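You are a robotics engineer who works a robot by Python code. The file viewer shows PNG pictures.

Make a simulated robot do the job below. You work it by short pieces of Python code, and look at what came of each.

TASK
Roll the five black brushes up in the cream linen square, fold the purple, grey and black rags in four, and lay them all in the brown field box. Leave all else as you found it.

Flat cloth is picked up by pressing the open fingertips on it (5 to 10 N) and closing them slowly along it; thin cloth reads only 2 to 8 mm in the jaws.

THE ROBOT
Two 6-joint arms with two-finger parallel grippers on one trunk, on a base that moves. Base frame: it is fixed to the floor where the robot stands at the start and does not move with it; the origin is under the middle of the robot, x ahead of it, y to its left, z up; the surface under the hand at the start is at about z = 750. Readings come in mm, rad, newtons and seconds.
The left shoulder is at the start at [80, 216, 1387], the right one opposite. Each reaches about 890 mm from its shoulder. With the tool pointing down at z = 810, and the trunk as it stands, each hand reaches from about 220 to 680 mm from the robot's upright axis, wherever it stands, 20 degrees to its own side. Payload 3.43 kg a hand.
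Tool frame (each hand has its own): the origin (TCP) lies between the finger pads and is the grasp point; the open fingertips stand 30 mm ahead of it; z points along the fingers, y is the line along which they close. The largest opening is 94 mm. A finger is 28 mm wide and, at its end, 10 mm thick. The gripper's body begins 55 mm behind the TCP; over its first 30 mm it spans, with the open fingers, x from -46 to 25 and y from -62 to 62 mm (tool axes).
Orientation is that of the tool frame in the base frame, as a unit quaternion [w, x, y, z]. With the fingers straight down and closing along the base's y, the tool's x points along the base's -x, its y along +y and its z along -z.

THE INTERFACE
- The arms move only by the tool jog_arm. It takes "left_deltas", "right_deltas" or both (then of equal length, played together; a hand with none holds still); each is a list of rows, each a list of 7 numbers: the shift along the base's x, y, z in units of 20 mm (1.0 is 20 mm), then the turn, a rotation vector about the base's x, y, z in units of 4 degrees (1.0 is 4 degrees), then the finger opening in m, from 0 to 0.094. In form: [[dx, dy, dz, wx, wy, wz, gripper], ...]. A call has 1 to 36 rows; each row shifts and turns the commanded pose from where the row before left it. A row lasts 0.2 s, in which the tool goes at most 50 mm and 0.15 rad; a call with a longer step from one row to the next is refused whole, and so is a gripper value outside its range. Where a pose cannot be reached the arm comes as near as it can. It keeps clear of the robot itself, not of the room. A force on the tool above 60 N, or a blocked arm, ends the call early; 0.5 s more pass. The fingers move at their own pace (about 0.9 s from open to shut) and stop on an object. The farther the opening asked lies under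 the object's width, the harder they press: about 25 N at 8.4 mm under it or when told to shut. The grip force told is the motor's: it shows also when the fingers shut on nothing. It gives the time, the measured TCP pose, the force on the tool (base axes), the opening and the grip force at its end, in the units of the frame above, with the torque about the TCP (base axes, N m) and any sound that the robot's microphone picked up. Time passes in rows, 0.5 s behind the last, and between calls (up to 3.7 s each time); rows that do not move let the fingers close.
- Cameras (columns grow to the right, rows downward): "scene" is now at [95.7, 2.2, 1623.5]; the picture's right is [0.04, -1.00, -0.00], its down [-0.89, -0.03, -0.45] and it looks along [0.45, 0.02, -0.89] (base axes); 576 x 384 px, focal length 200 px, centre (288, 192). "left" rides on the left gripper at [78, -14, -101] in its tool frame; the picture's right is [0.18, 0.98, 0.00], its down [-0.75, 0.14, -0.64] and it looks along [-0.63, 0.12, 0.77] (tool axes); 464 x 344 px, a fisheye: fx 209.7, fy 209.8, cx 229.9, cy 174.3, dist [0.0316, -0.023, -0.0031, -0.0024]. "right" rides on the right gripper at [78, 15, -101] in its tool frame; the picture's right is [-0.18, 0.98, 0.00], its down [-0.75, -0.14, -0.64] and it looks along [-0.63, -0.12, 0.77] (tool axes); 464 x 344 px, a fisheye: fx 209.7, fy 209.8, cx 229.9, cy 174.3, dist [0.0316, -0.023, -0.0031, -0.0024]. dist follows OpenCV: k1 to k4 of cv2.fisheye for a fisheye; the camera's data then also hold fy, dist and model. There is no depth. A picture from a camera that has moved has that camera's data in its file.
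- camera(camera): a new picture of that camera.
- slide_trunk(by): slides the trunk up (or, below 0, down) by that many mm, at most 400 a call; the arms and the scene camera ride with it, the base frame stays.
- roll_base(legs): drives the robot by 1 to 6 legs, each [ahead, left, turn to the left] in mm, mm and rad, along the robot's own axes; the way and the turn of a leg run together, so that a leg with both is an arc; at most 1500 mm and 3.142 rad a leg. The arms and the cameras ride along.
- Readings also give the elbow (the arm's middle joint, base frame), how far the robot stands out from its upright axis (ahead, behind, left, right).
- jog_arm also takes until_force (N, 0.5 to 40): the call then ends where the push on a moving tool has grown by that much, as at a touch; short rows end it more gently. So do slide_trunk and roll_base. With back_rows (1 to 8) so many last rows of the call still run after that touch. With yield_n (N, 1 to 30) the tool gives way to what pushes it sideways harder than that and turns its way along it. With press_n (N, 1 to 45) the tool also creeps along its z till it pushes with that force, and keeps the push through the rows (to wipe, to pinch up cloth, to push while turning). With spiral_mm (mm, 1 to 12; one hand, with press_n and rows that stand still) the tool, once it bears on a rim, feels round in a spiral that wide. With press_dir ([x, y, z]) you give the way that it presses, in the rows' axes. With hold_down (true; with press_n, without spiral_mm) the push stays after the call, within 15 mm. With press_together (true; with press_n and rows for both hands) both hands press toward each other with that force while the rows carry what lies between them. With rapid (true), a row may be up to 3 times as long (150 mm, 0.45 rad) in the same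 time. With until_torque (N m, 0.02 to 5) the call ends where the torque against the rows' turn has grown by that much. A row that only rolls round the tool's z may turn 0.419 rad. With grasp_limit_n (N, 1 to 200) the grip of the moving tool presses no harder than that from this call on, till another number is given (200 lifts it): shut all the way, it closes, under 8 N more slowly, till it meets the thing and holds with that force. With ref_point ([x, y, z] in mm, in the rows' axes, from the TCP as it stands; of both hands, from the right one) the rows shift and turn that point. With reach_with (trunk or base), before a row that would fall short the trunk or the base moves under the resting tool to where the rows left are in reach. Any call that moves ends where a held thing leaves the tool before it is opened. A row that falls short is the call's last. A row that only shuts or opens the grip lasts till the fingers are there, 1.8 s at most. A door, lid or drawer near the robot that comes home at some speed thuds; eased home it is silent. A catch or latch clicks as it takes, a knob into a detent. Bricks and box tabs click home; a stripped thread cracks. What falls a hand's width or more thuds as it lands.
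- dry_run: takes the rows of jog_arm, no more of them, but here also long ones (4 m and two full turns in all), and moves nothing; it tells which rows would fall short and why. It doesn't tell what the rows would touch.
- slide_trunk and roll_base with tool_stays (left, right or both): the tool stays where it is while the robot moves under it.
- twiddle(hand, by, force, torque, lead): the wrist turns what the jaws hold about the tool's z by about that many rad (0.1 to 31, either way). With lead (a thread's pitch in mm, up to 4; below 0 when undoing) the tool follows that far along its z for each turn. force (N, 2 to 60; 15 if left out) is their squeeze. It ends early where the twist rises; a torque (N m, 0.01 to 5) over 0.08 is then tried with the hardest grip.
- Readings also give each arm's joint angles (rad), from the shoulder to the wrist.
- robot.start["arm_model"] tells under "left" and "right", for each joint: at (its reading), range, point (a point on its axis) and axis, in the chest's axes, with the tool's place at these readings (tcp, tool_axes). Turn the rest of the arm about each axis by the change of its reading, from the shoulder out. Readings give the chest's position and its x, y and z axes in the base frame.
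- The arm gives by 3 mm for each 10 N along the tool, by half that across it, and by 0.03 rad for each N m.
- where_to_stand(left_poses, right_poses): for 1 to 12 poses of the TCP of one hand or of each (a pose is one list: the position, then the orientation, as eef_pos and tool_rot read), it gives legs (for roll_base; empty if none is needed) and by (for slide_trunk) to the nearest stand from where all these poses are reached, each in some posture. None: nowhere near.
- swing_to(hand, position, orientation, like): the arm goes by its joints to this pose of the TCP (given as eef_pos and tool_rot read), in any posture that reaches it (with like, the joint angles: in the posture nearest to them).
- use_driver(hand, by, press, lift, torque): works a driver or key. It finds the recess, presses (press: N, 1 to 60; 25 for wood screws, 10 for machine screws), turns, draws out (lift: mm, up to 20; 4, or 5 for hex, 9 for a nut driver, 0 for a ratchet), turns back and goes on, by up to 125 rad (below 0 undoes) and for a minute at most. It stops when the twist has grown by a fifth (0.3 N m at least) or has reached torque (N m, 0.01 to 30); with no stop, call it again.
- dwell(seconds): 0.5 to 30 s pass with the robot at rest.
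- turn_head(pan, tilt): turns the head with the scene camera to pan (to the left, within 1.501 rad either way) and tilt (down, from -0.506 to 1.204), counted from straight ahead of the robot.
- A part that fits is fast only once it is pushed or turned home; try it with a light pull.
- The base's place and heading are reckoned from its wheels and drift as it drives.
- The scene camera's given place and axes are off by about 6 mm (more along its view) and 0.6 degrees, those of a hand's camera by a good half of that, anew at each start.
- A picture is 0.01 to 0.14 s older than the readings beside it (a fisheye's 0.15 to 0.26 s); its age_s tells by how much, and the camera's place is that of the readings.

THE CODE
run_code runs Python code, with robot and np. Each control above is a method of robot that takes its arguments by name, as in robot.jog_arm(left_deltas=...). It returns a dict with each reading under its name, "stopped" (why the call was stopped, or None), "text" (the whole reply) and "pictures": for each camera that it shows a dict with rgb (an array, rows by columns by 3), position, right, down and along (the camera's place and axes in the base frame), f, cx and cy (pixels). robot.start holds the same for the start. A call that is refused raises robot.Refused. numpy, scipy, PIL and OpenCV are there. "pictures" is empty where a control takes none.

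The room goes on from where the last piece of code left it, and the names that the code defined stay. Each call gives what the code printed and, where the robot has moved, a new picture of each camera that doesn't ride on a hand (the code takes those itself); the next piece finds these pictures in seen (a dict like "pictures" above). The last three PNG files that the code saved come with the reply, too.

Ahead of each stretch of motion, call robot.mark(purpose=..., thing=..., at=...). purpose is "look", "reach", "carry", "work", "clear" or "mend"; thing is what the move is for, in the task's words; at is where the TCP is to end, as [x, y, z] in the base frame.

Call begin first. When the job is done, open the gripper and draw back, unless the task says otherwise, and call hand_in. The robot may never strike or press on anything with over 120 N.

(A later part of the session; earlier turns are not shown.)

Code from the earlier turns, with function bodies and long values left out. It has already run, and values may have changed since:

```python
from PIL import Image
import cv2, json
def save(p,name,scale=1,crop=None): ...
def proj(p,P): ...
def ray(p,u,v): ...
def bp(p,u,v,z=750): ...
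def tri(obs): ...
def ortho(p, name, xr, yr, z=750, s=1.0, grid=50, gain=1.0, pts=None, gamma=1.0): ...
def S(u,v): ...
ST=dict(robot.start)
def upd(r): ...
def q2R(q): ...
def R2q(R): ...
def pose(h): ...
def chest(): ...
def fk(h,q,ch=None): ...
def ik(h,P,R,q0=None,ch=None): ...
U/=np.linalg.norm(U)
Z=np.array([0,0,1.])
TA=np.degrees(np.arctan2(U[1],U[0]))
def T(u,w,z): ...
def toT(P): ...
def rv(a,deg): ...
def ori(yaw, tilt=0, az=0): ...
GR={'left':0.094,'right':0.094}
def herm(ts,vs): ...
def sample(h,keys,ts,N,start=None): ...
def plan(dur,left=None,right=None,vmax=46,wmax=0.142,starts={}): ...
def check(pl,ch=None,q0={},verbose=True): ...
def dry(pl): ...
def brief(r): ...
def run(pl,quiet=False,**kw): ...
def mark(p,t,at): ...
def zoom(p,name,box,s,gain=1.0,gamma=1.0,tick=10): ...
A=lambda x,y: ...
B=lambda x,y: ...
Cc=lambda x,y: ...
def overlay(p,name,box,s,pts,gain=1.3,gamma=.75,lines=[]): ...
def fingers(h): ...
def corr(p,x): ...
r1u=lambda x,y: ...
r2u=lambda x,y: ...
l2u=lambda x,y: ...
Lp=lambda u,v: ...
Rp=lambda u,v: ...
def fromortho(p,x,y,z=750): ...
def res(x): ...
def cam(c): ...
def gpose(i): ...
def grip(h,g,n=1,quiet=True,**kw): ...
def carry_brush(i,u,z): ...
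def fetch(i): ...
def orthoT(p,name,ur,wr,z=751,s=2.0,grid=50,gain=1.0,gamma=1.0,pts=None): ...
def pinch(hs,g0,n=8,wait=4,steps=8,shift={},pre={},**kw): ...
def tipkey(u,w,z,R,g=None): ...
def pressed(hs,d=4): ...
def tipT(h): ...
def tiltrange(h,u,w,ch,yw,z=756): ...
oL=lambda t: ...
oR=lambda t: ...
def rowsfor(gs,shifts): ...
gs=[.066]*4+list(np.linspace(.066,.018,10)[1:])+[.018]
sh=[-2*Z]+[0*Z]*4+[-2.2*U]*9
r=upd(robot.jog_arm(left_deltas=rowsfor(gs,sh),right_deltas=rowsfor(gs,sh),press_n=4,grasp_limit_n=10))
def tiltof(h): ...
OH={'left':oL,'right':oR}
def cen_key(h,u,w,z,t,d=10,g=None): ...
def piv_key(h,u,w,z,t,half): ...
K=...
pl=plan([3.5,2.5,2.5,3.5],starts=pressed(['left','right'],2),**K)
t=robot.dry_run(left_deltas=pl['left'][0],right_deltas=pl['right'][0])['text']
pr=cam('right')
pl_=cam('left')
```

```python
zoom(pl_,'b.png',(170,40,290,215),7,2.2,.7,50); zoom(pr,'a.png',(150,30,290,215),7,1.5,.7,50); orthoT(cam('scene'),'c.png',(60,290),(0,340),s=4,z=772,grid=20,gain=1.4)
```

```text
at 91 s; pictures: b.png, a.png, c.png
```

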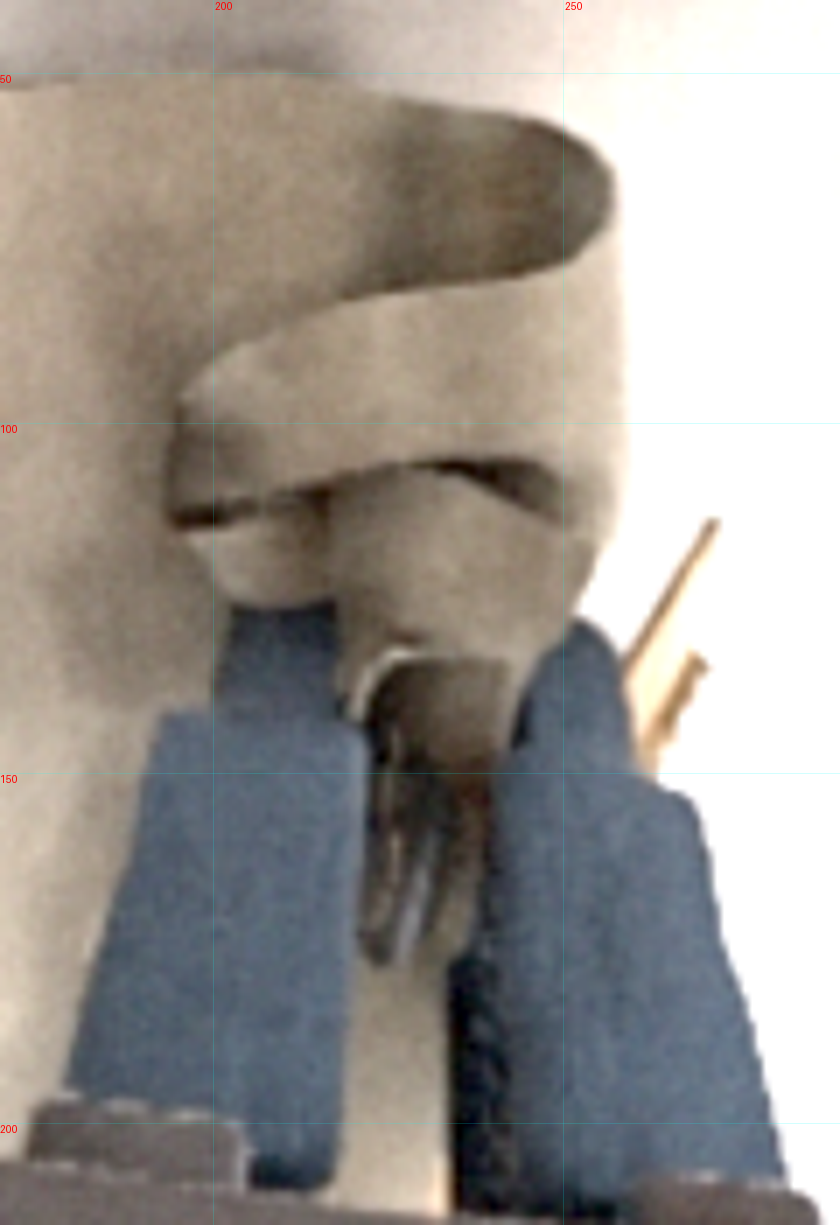

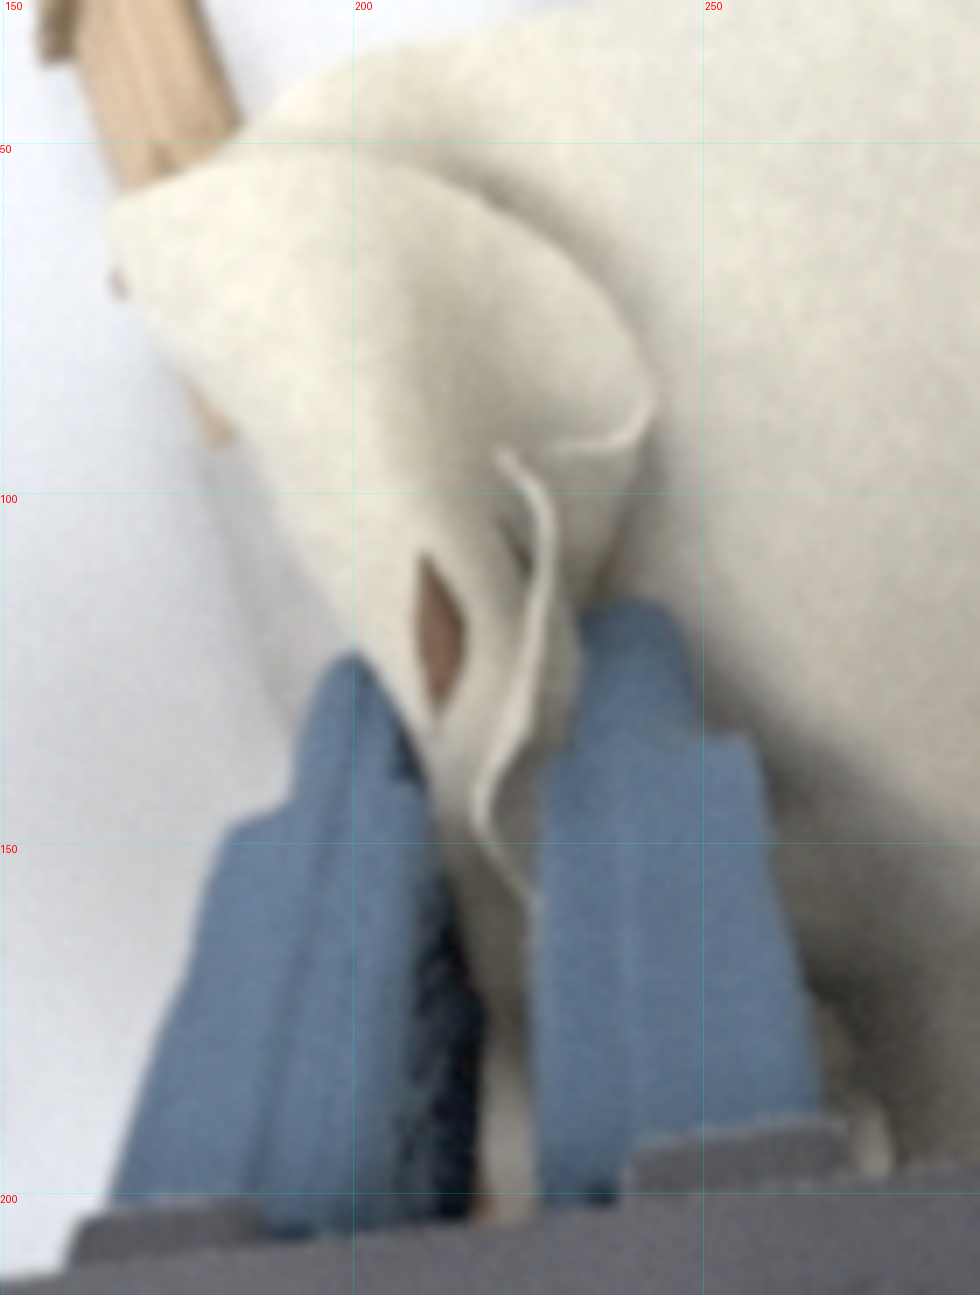

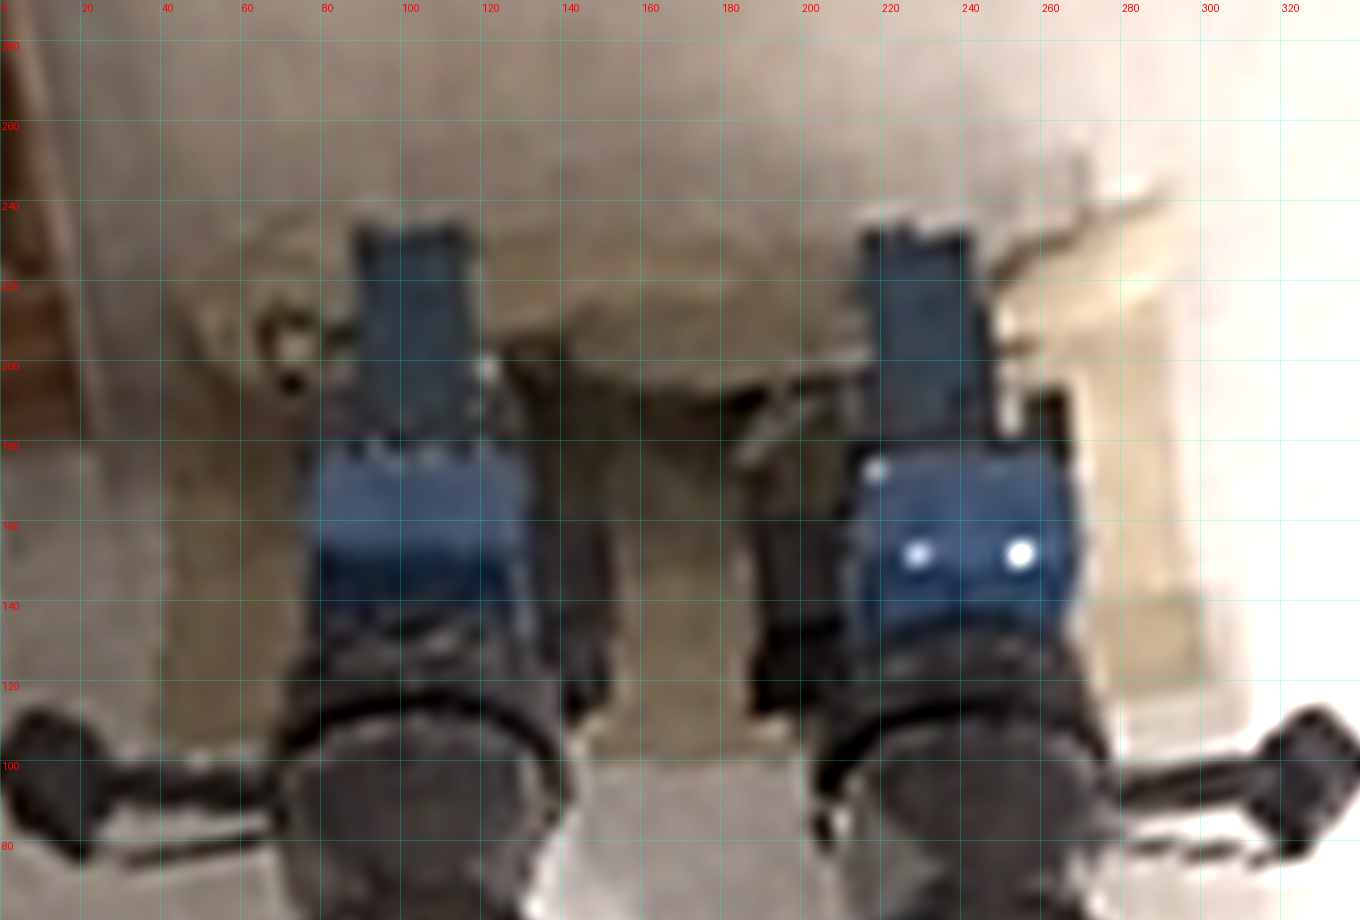

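```python
CU,CZ=216,793
up=17*Z+1.5*U
pl=plan([2],left=[(pose('left')[0]+up,None)],right=[(pose('right')[0]+up,None)])
mark('work','cream linen square with the brushes',pose('right')[0]+up); run(pl,quiet=True)
def swing(h,w,t0,t1,d=17,g=0.058,back=-24):
    return [cen_key(h,CU,w,CZ,t0,back,0.04),cen_key(h,CU,w,CZ,(t0+t1)/2,back-3,g),cen_key(h,CU,w,CZ,t1+6,back+2,g),cen_key(h,CU,w,CZ,t1,d,g)]
print(tiltrange('right',CU,224,chest(),90,CZ+20),tiltrange('right',CU-8,224,chest(),90,CZ-15),tiltrange('left',CU,104,chest(),-90,CZ+20),tiltrange('left',CU-8,104,chest(),-90,CZ-15))
for t1 in(-20,-25,-30):
    pl=plan([3,6,5.5,3.5],right=swing('right',224,66,t1)); check(pl); print(robot.dry_run(right_deltas=pl['right'][0])['text'])
pr=cam('right'); pl_=cam('left')
zoom(pr,'a.png',(80,0,380,220),3.5,1.3,.8,50); zoom(pl_,'b.png',(80,0,380,220),3.5,1.6,.8,50)
```

```text
[-16, 76] [-44, 76] [-28, 76] [-24, 76]
right rows 21 ikerr 0.0 shelf 74 elbow z 1003 maxdq 0.27 q5min 0.5 qend [-0.07  0.27  0.    1.32  0.08 -1.93 -1.34]
every row is in reach
right rows 23 ikerr 5.2 shelf 67 elbow z 1003 maxdq 0.26 q5min 0.5 qend [-0.06  0.33  0.    1.21  0.09 -1.97 -1.35]
every row is in reach
right rows 24 ikerr 12.1 shelf 66 elbow z 1003 maxdq 0.26 q5min 0.5 qend [-0.06  0.39  0.    1.09  0.11 -2.   -1.35]
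every row is in reach
at 91 s; pictures: scene, a.png, b.png
```

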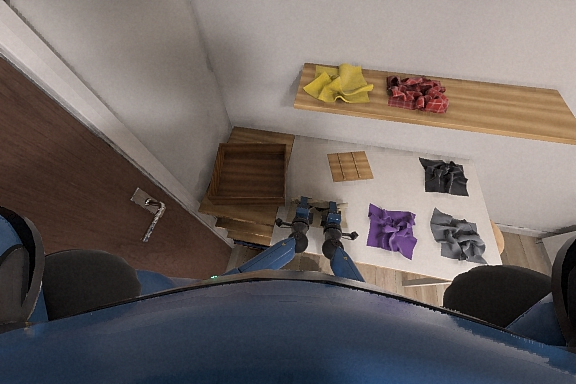

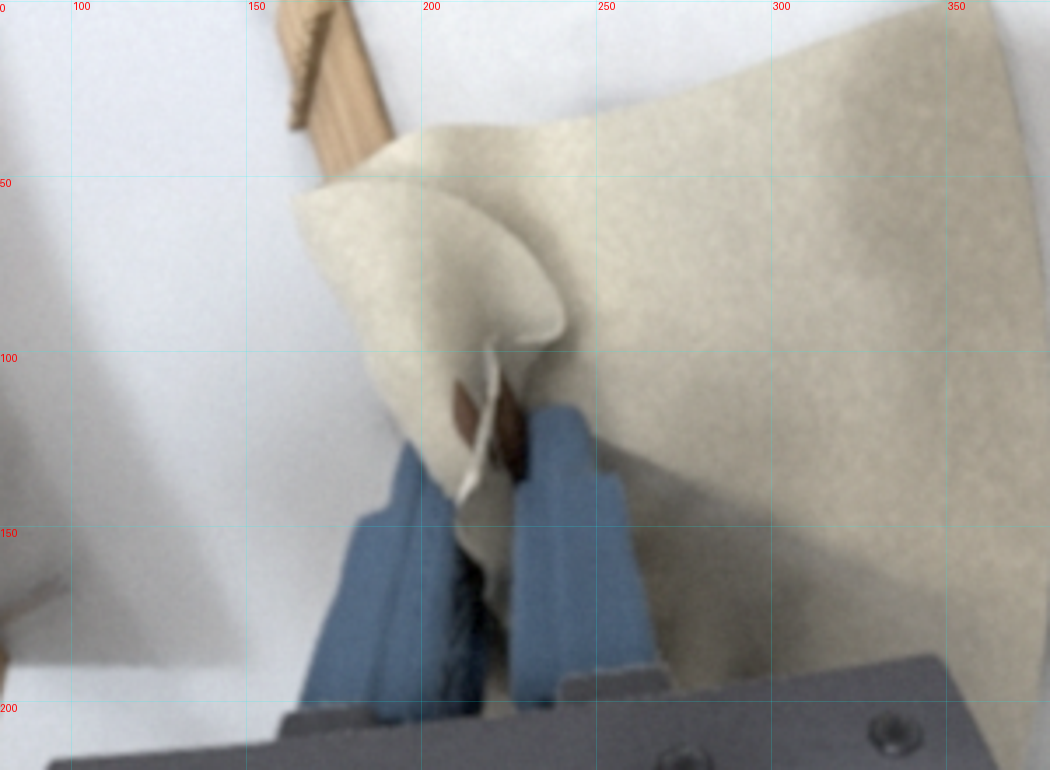

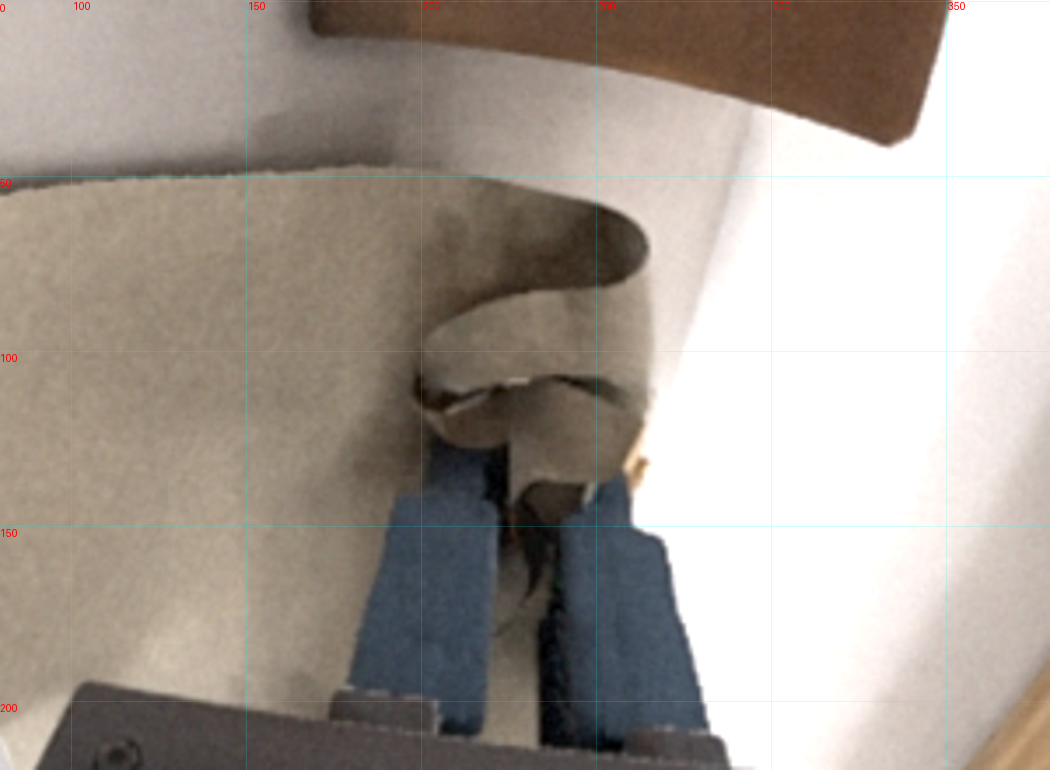

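```python
brief(ST|{'stopped':None})
zoom(pl_,'b.png',(180,70,290,200),8,2.4,.7,50); zoom(pr,'a.png',(160,70,280,210),8,1.5,.7,50); orthoT(cam('scene'),'c.png',(60,290),(0,340),s=4,z=790,grid=20,gain=1.4)
```

```text
stopped=None t=91.5
 left T[194.4 103.4 804.7] F[-2.4, 0.7, -1.7] open 15.0 gf 8.0
 right T[195.  226.7 802.4] F[-0.5, -2.3, 0.6] open 13.6 gf 9.0
at 91 s; pictures: b.png, a.png, c.png
```

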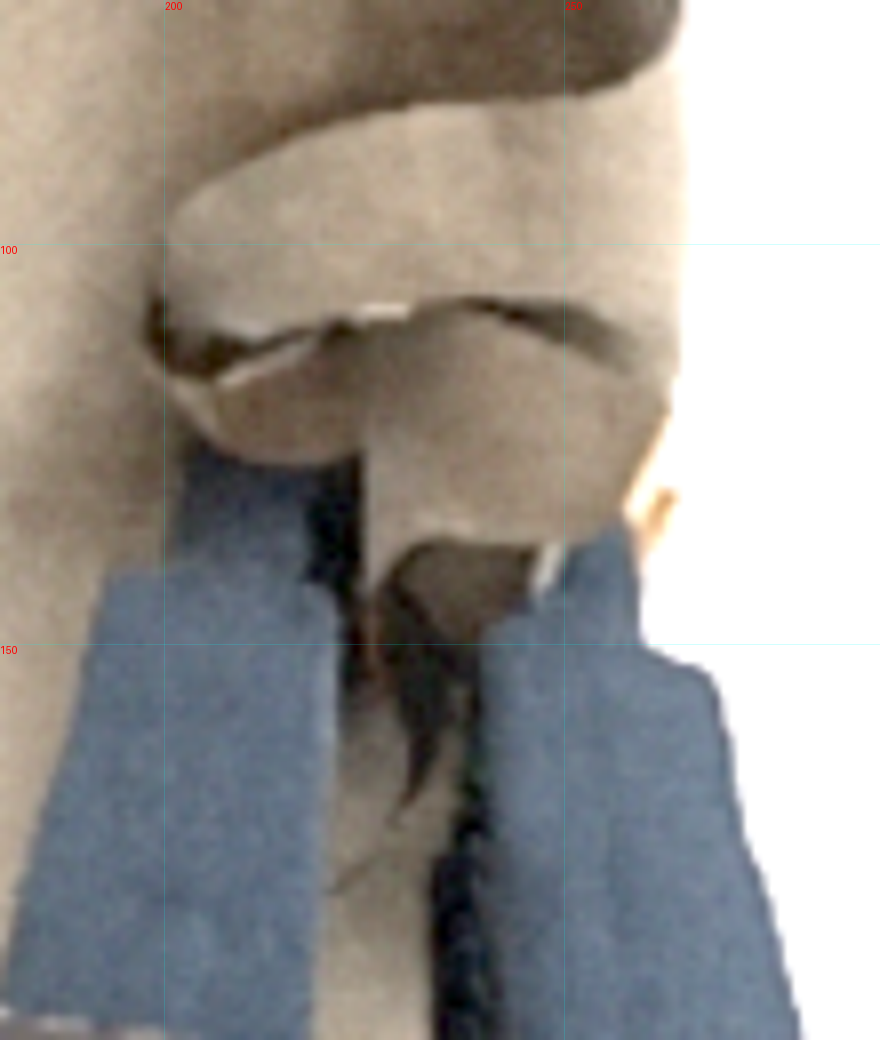

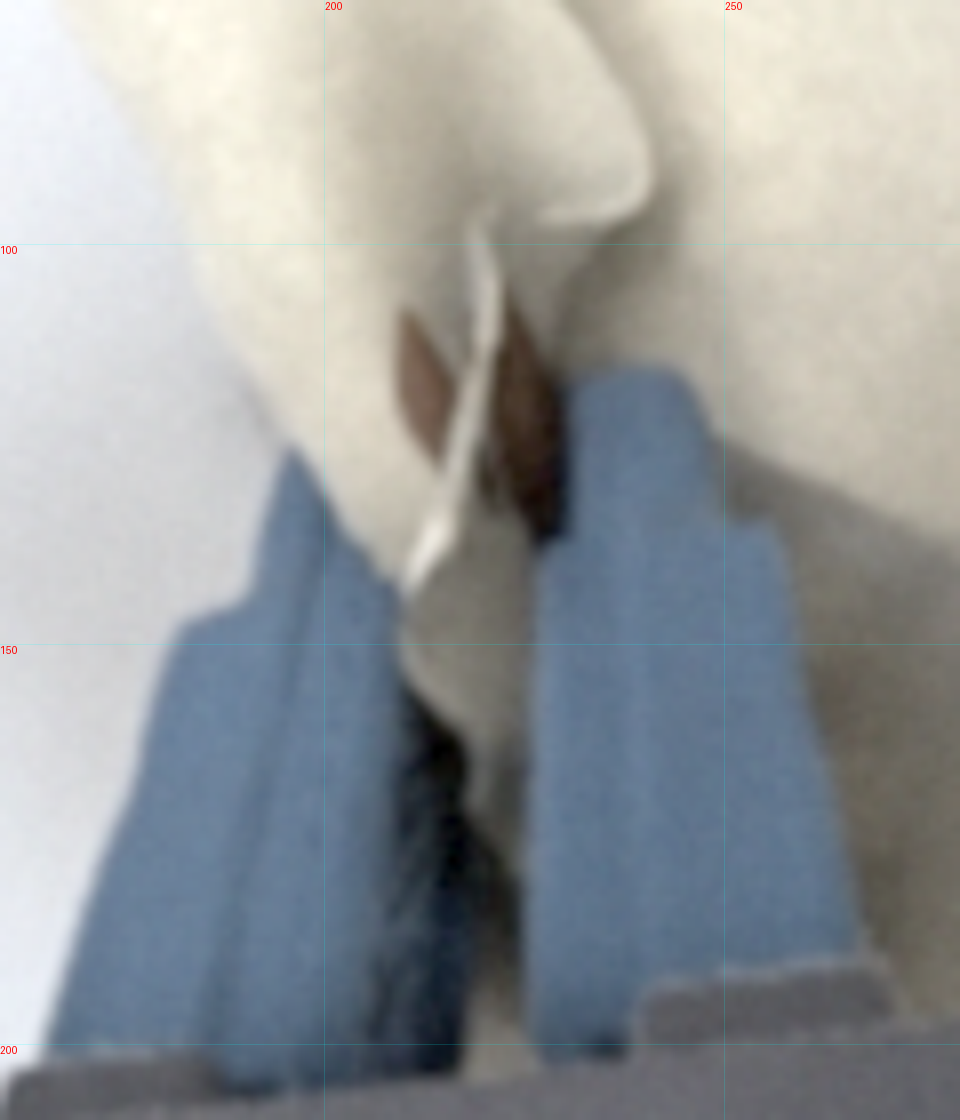

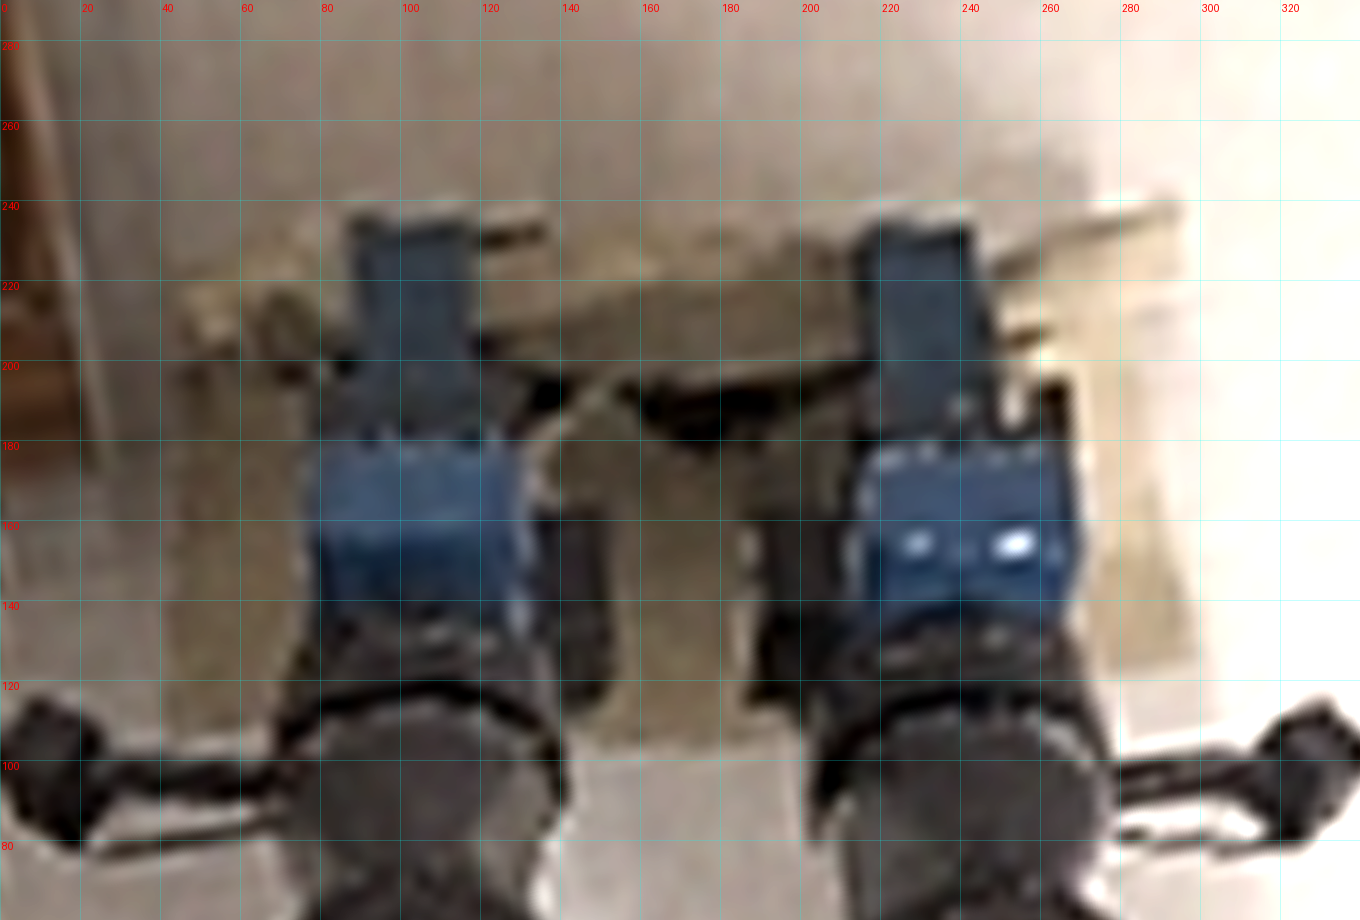

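```python
K=swing('right',224,66,-22)
mark('reach','cream linen square with the brushes',K[2][0])
grip('right',0.034)
pl=plan([3,6,5.5],right=K[:3]); run(pl)
pr=cam('right'); pl_=cam('left')
zoom(pr,'a.png',(110,0,350,220),5,1.3,.8,50); zoom(pl_,'b.png',(160,40,310,220),6,2.0,.8,50); orthoT(cam('scene'),'c.png',(60,290),(0,340),s=4,z=790,grid=20,gain=1.4)
```

```text
stopped=None t=96.3
 left T[195.2 103.4 804.4] F[-2.0, 0.9, 0.1] open 9.0 gf 8.8
 right T[231.4 223.8 842.8] F[-1.3, -0.6, -0.2] open 57.5 gf 0.1
at 97 s; pictures: scene, a.png, b.png, c.png
```

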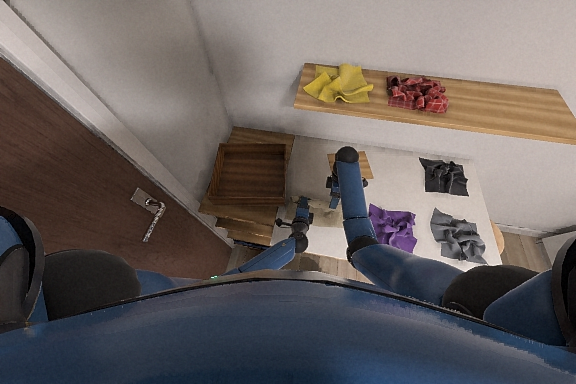

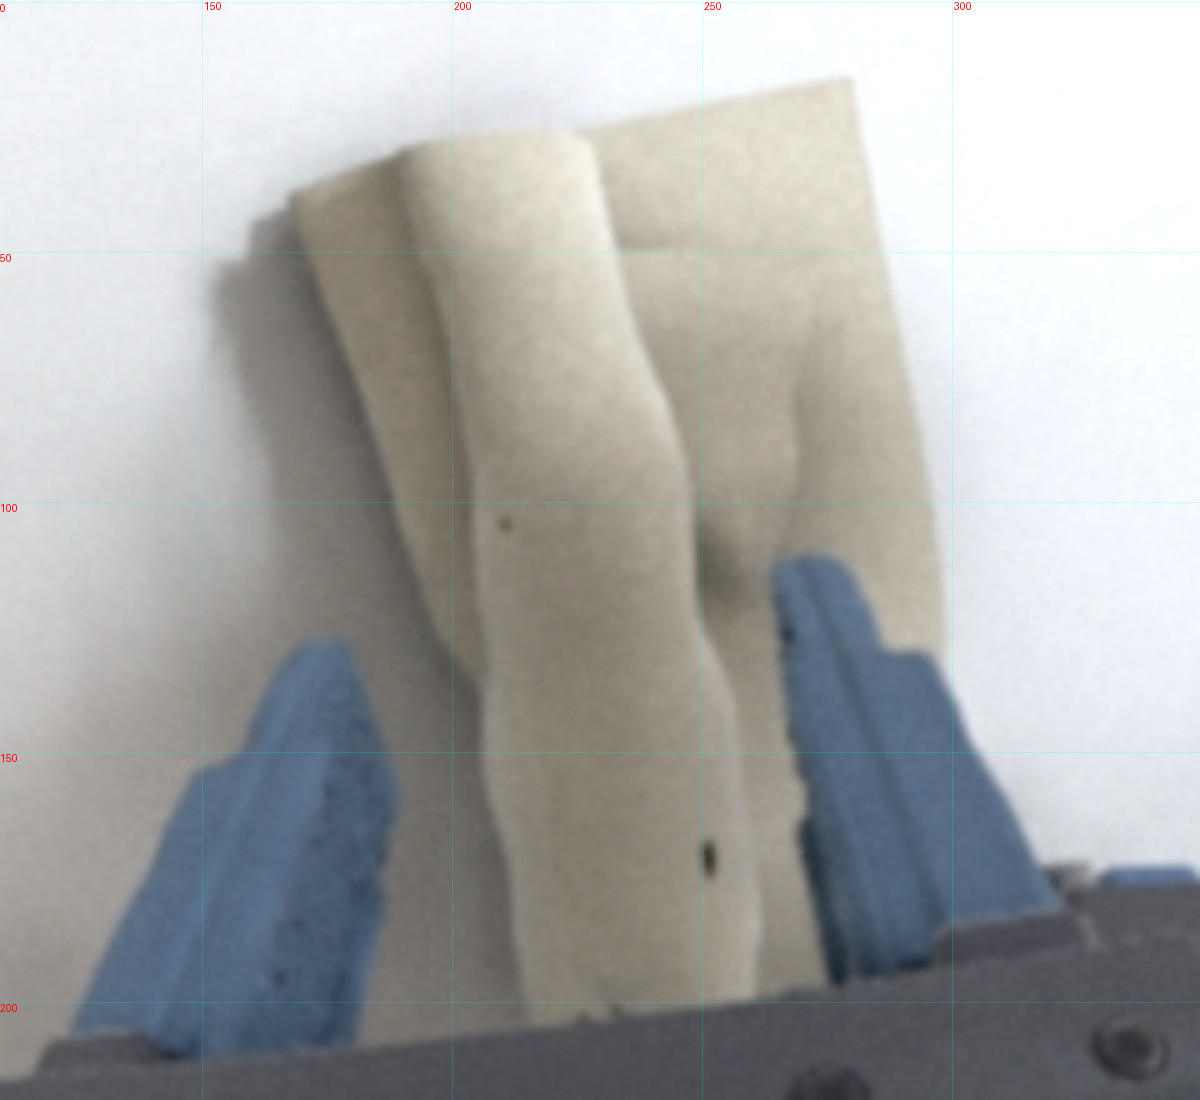

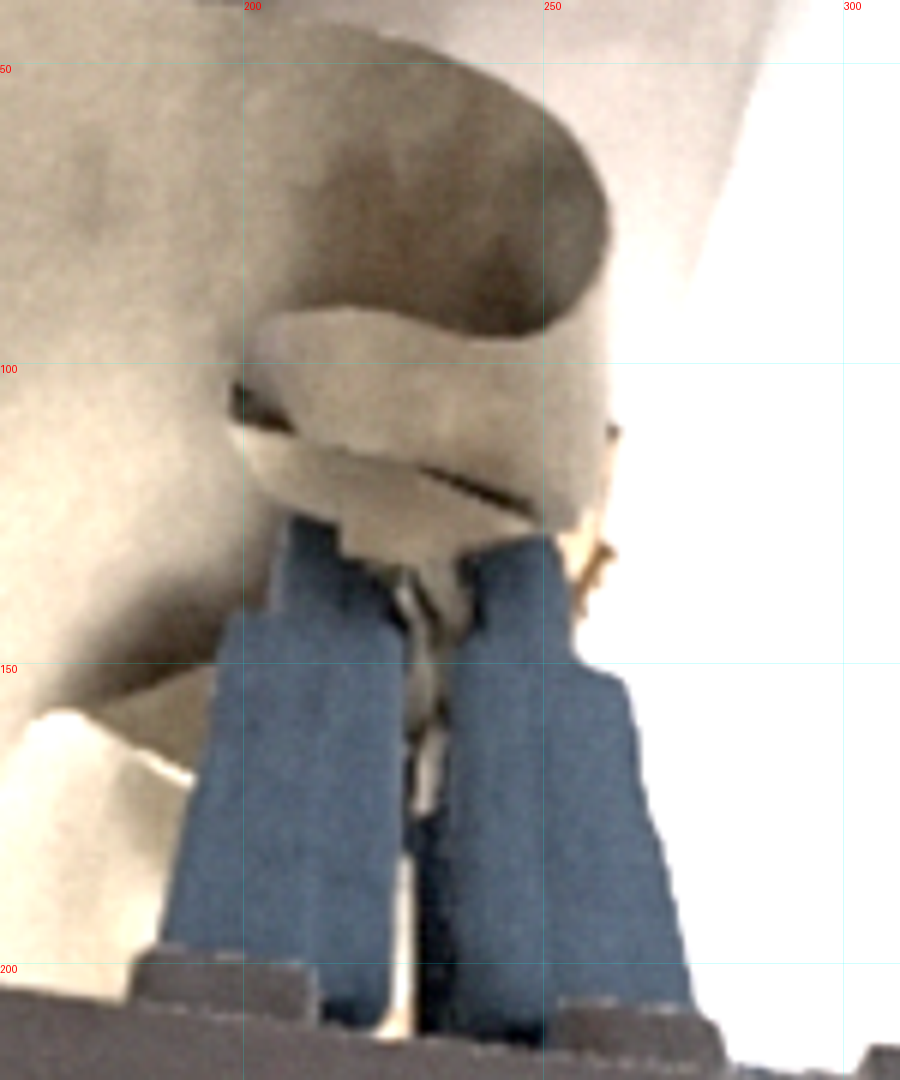

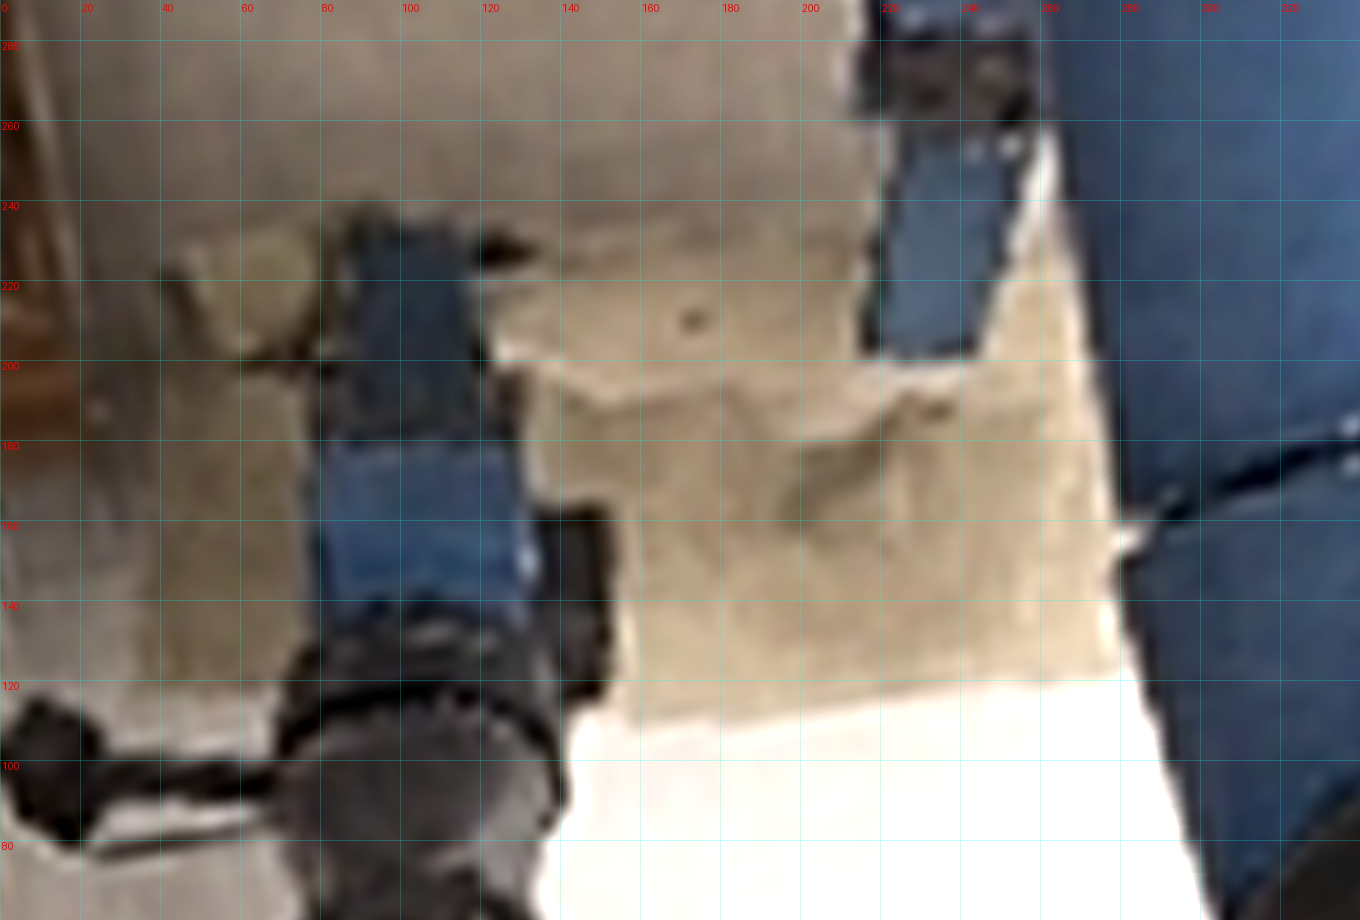

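```python
ps=cam('scene')
def fromT(p,u,w,z): uv=proj(p,T(u,w,z)); return (p,uv[0],uv[1])
X,e=tri([(pr,251.3,171.3),fromT(ps,210.5,173,790)]); print(toT(X),e)
print(tipT('left'),tiltof('left'),toT(pr['position']))
for z in(800,790,780): print(z,[toT(bp(pr,u,v,z)).round() for u,v in[(251.3,171.3),(210.5,104),(206,150),(257,150),(204,95),(247,95),(191,30),(227,28)]])
orthoT(pr,'a.png',(90,290),(100,320),s=5,z=753,grid=20,gain=1.3)
a=pr['rgb'][0:205,140:320].astype(np.float32); g=a.mean(2); g=np.clip((g-75)/(190-75),0,1); 
cl=cv2.createCLAHE(4.0,(3,3)).apply((g*255).astype(np.uint8)); Image.fromarray(cl).resize((900,1025),Image.BICUBIC).save('b.png')
zoom(pl_,'c.png',(60,40,310,220),4,1.3,1,50)
```

```text
[205.00881449 172.39815291 800.90798558] [0.5, 0.5]
[222.60465221 103.33493422 792.12544149] 65.84835659735194 [242.36502919 296.36016329 944.64757249]
800 [array([204., 172., 800.]), array([226., 245., 800.]), array([239., 209., 800.]), array([196., 193., 800.]), array([229., 253., 800.]), array([198., 244., 800.]), array([227., 299., 800.]), array([203., 295., 800.])]
790 [array([202., 163., 790.]), array([225., 241., 790.]), array([238., 202., 790.]), array([193., 186., 790.]), array([228., 250., 790.]), array([195., 240., 790.]), array([226., 299., 790.]), array([201., 295., 790.])]
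780 [array([199., 155., 780.]), array([224., 238., 780.]), array([238., 196., 780.]), array([190., 179., 780.]), array([227., 247., 780.]), array([192., 237., 780.]), array([224., 299., 780.]), array([198., 295., 780.])]
at 97 s; pictures: a.png, b.png, c.png
```

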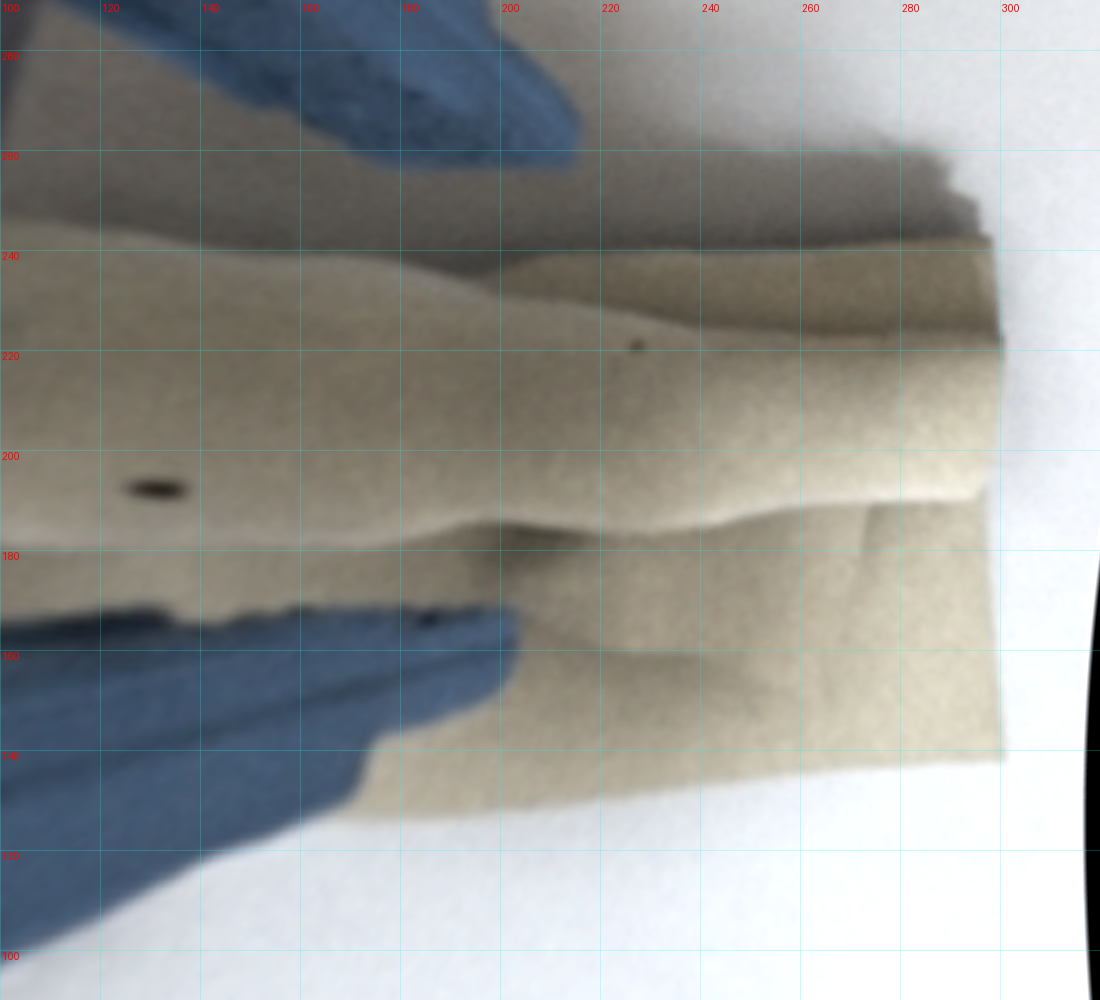

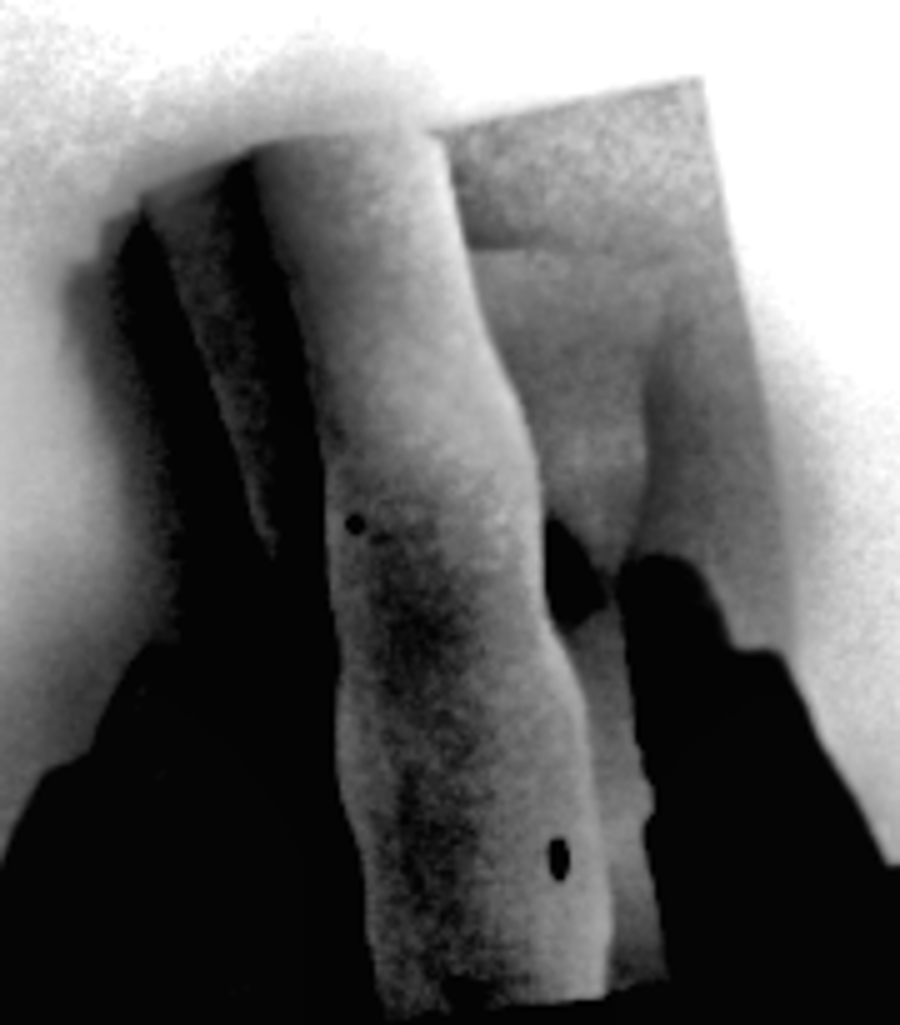

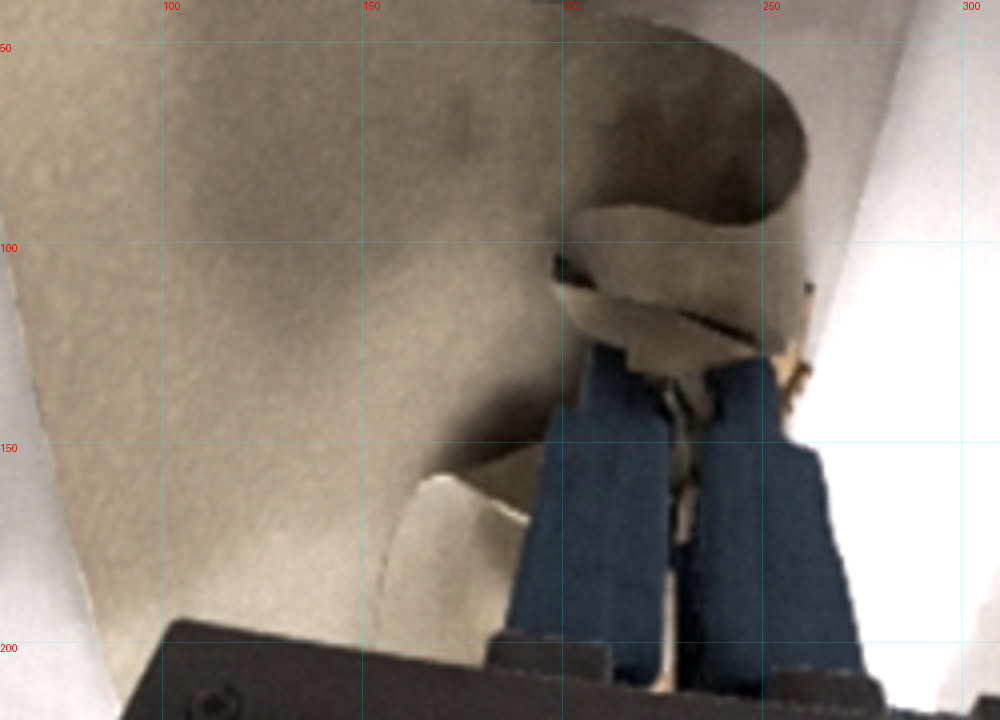

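```python
oRa=lambda t,a:ori(TA+90+a,t,TA+a)
PLc,RLc=pose('left'); PL2=PLc+13*U-14*Z
KR=[tipkey(188,212,818,oRa(25,6),0.05),tipkey(166,190,800,oRa(62,13),0.05),tipkey(176,184,789.5,oRa(72,15),0.05),tipkey(251,182,789.5,oRa(72,15),0.05)]
KL=[(PLc+4*U-4*Z,None),(PLc+10*U-11*Z,None),(PL2,None),(PL2,None)]
pl=plan([6,5,3,7],left=KL,right=KR); check(pl)
t=robot.dry_run(left_deltas=pl['left'][0],right_deltas=pl['right'][0])['text']; print(t); assert 'every row' in t
mark('mend','cream linen square',KR[-1][0]); run(pl); print(tipT('left'),tipT('right'))
pr=cam('right'); pl_=cam('left')
zoom(pr,'a.png',(110,0,380,220),4.5,1.3,.8,50); zoom(pl_,'b.png',(100,20,310,220),5,1.6,.8,50); orthoT(cam('scene'),'c.png',(60,290),(0,340),s=4,z=770,grid=20,gain=1.2)
```

```text
left rows 24 ikerr 0.0 shelf 381 elbow z 1003 maxdq 0.01 q5min 0.7 qend [-0.88 -0.04  0.    1.31 -1.27 -0.7  -0.04]
right rows 24 ikerr 0.0 shelf 69 elbow z 1003 maxdq 0.32 q5min 0.15 qend [-0.27 -0.32  0.    1.52 -1.94 -0.15  0.42]
every row is in reach
stopped=None t=101.6
 left T[208.  103.3 790.2] F[-1.3, 0.0, 3.2] open 9.0 gf 8.2
 right T[222.2 189.  798.9] F[-0.9, -0.4, 1.6] open 49.5 gf 0.0
[235.41747393 103.2272332  777.92544149] [249.69838092 181.54291709 789.58438002]
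at 102 s; pictures: scene, a.png, b.png, c.png
```

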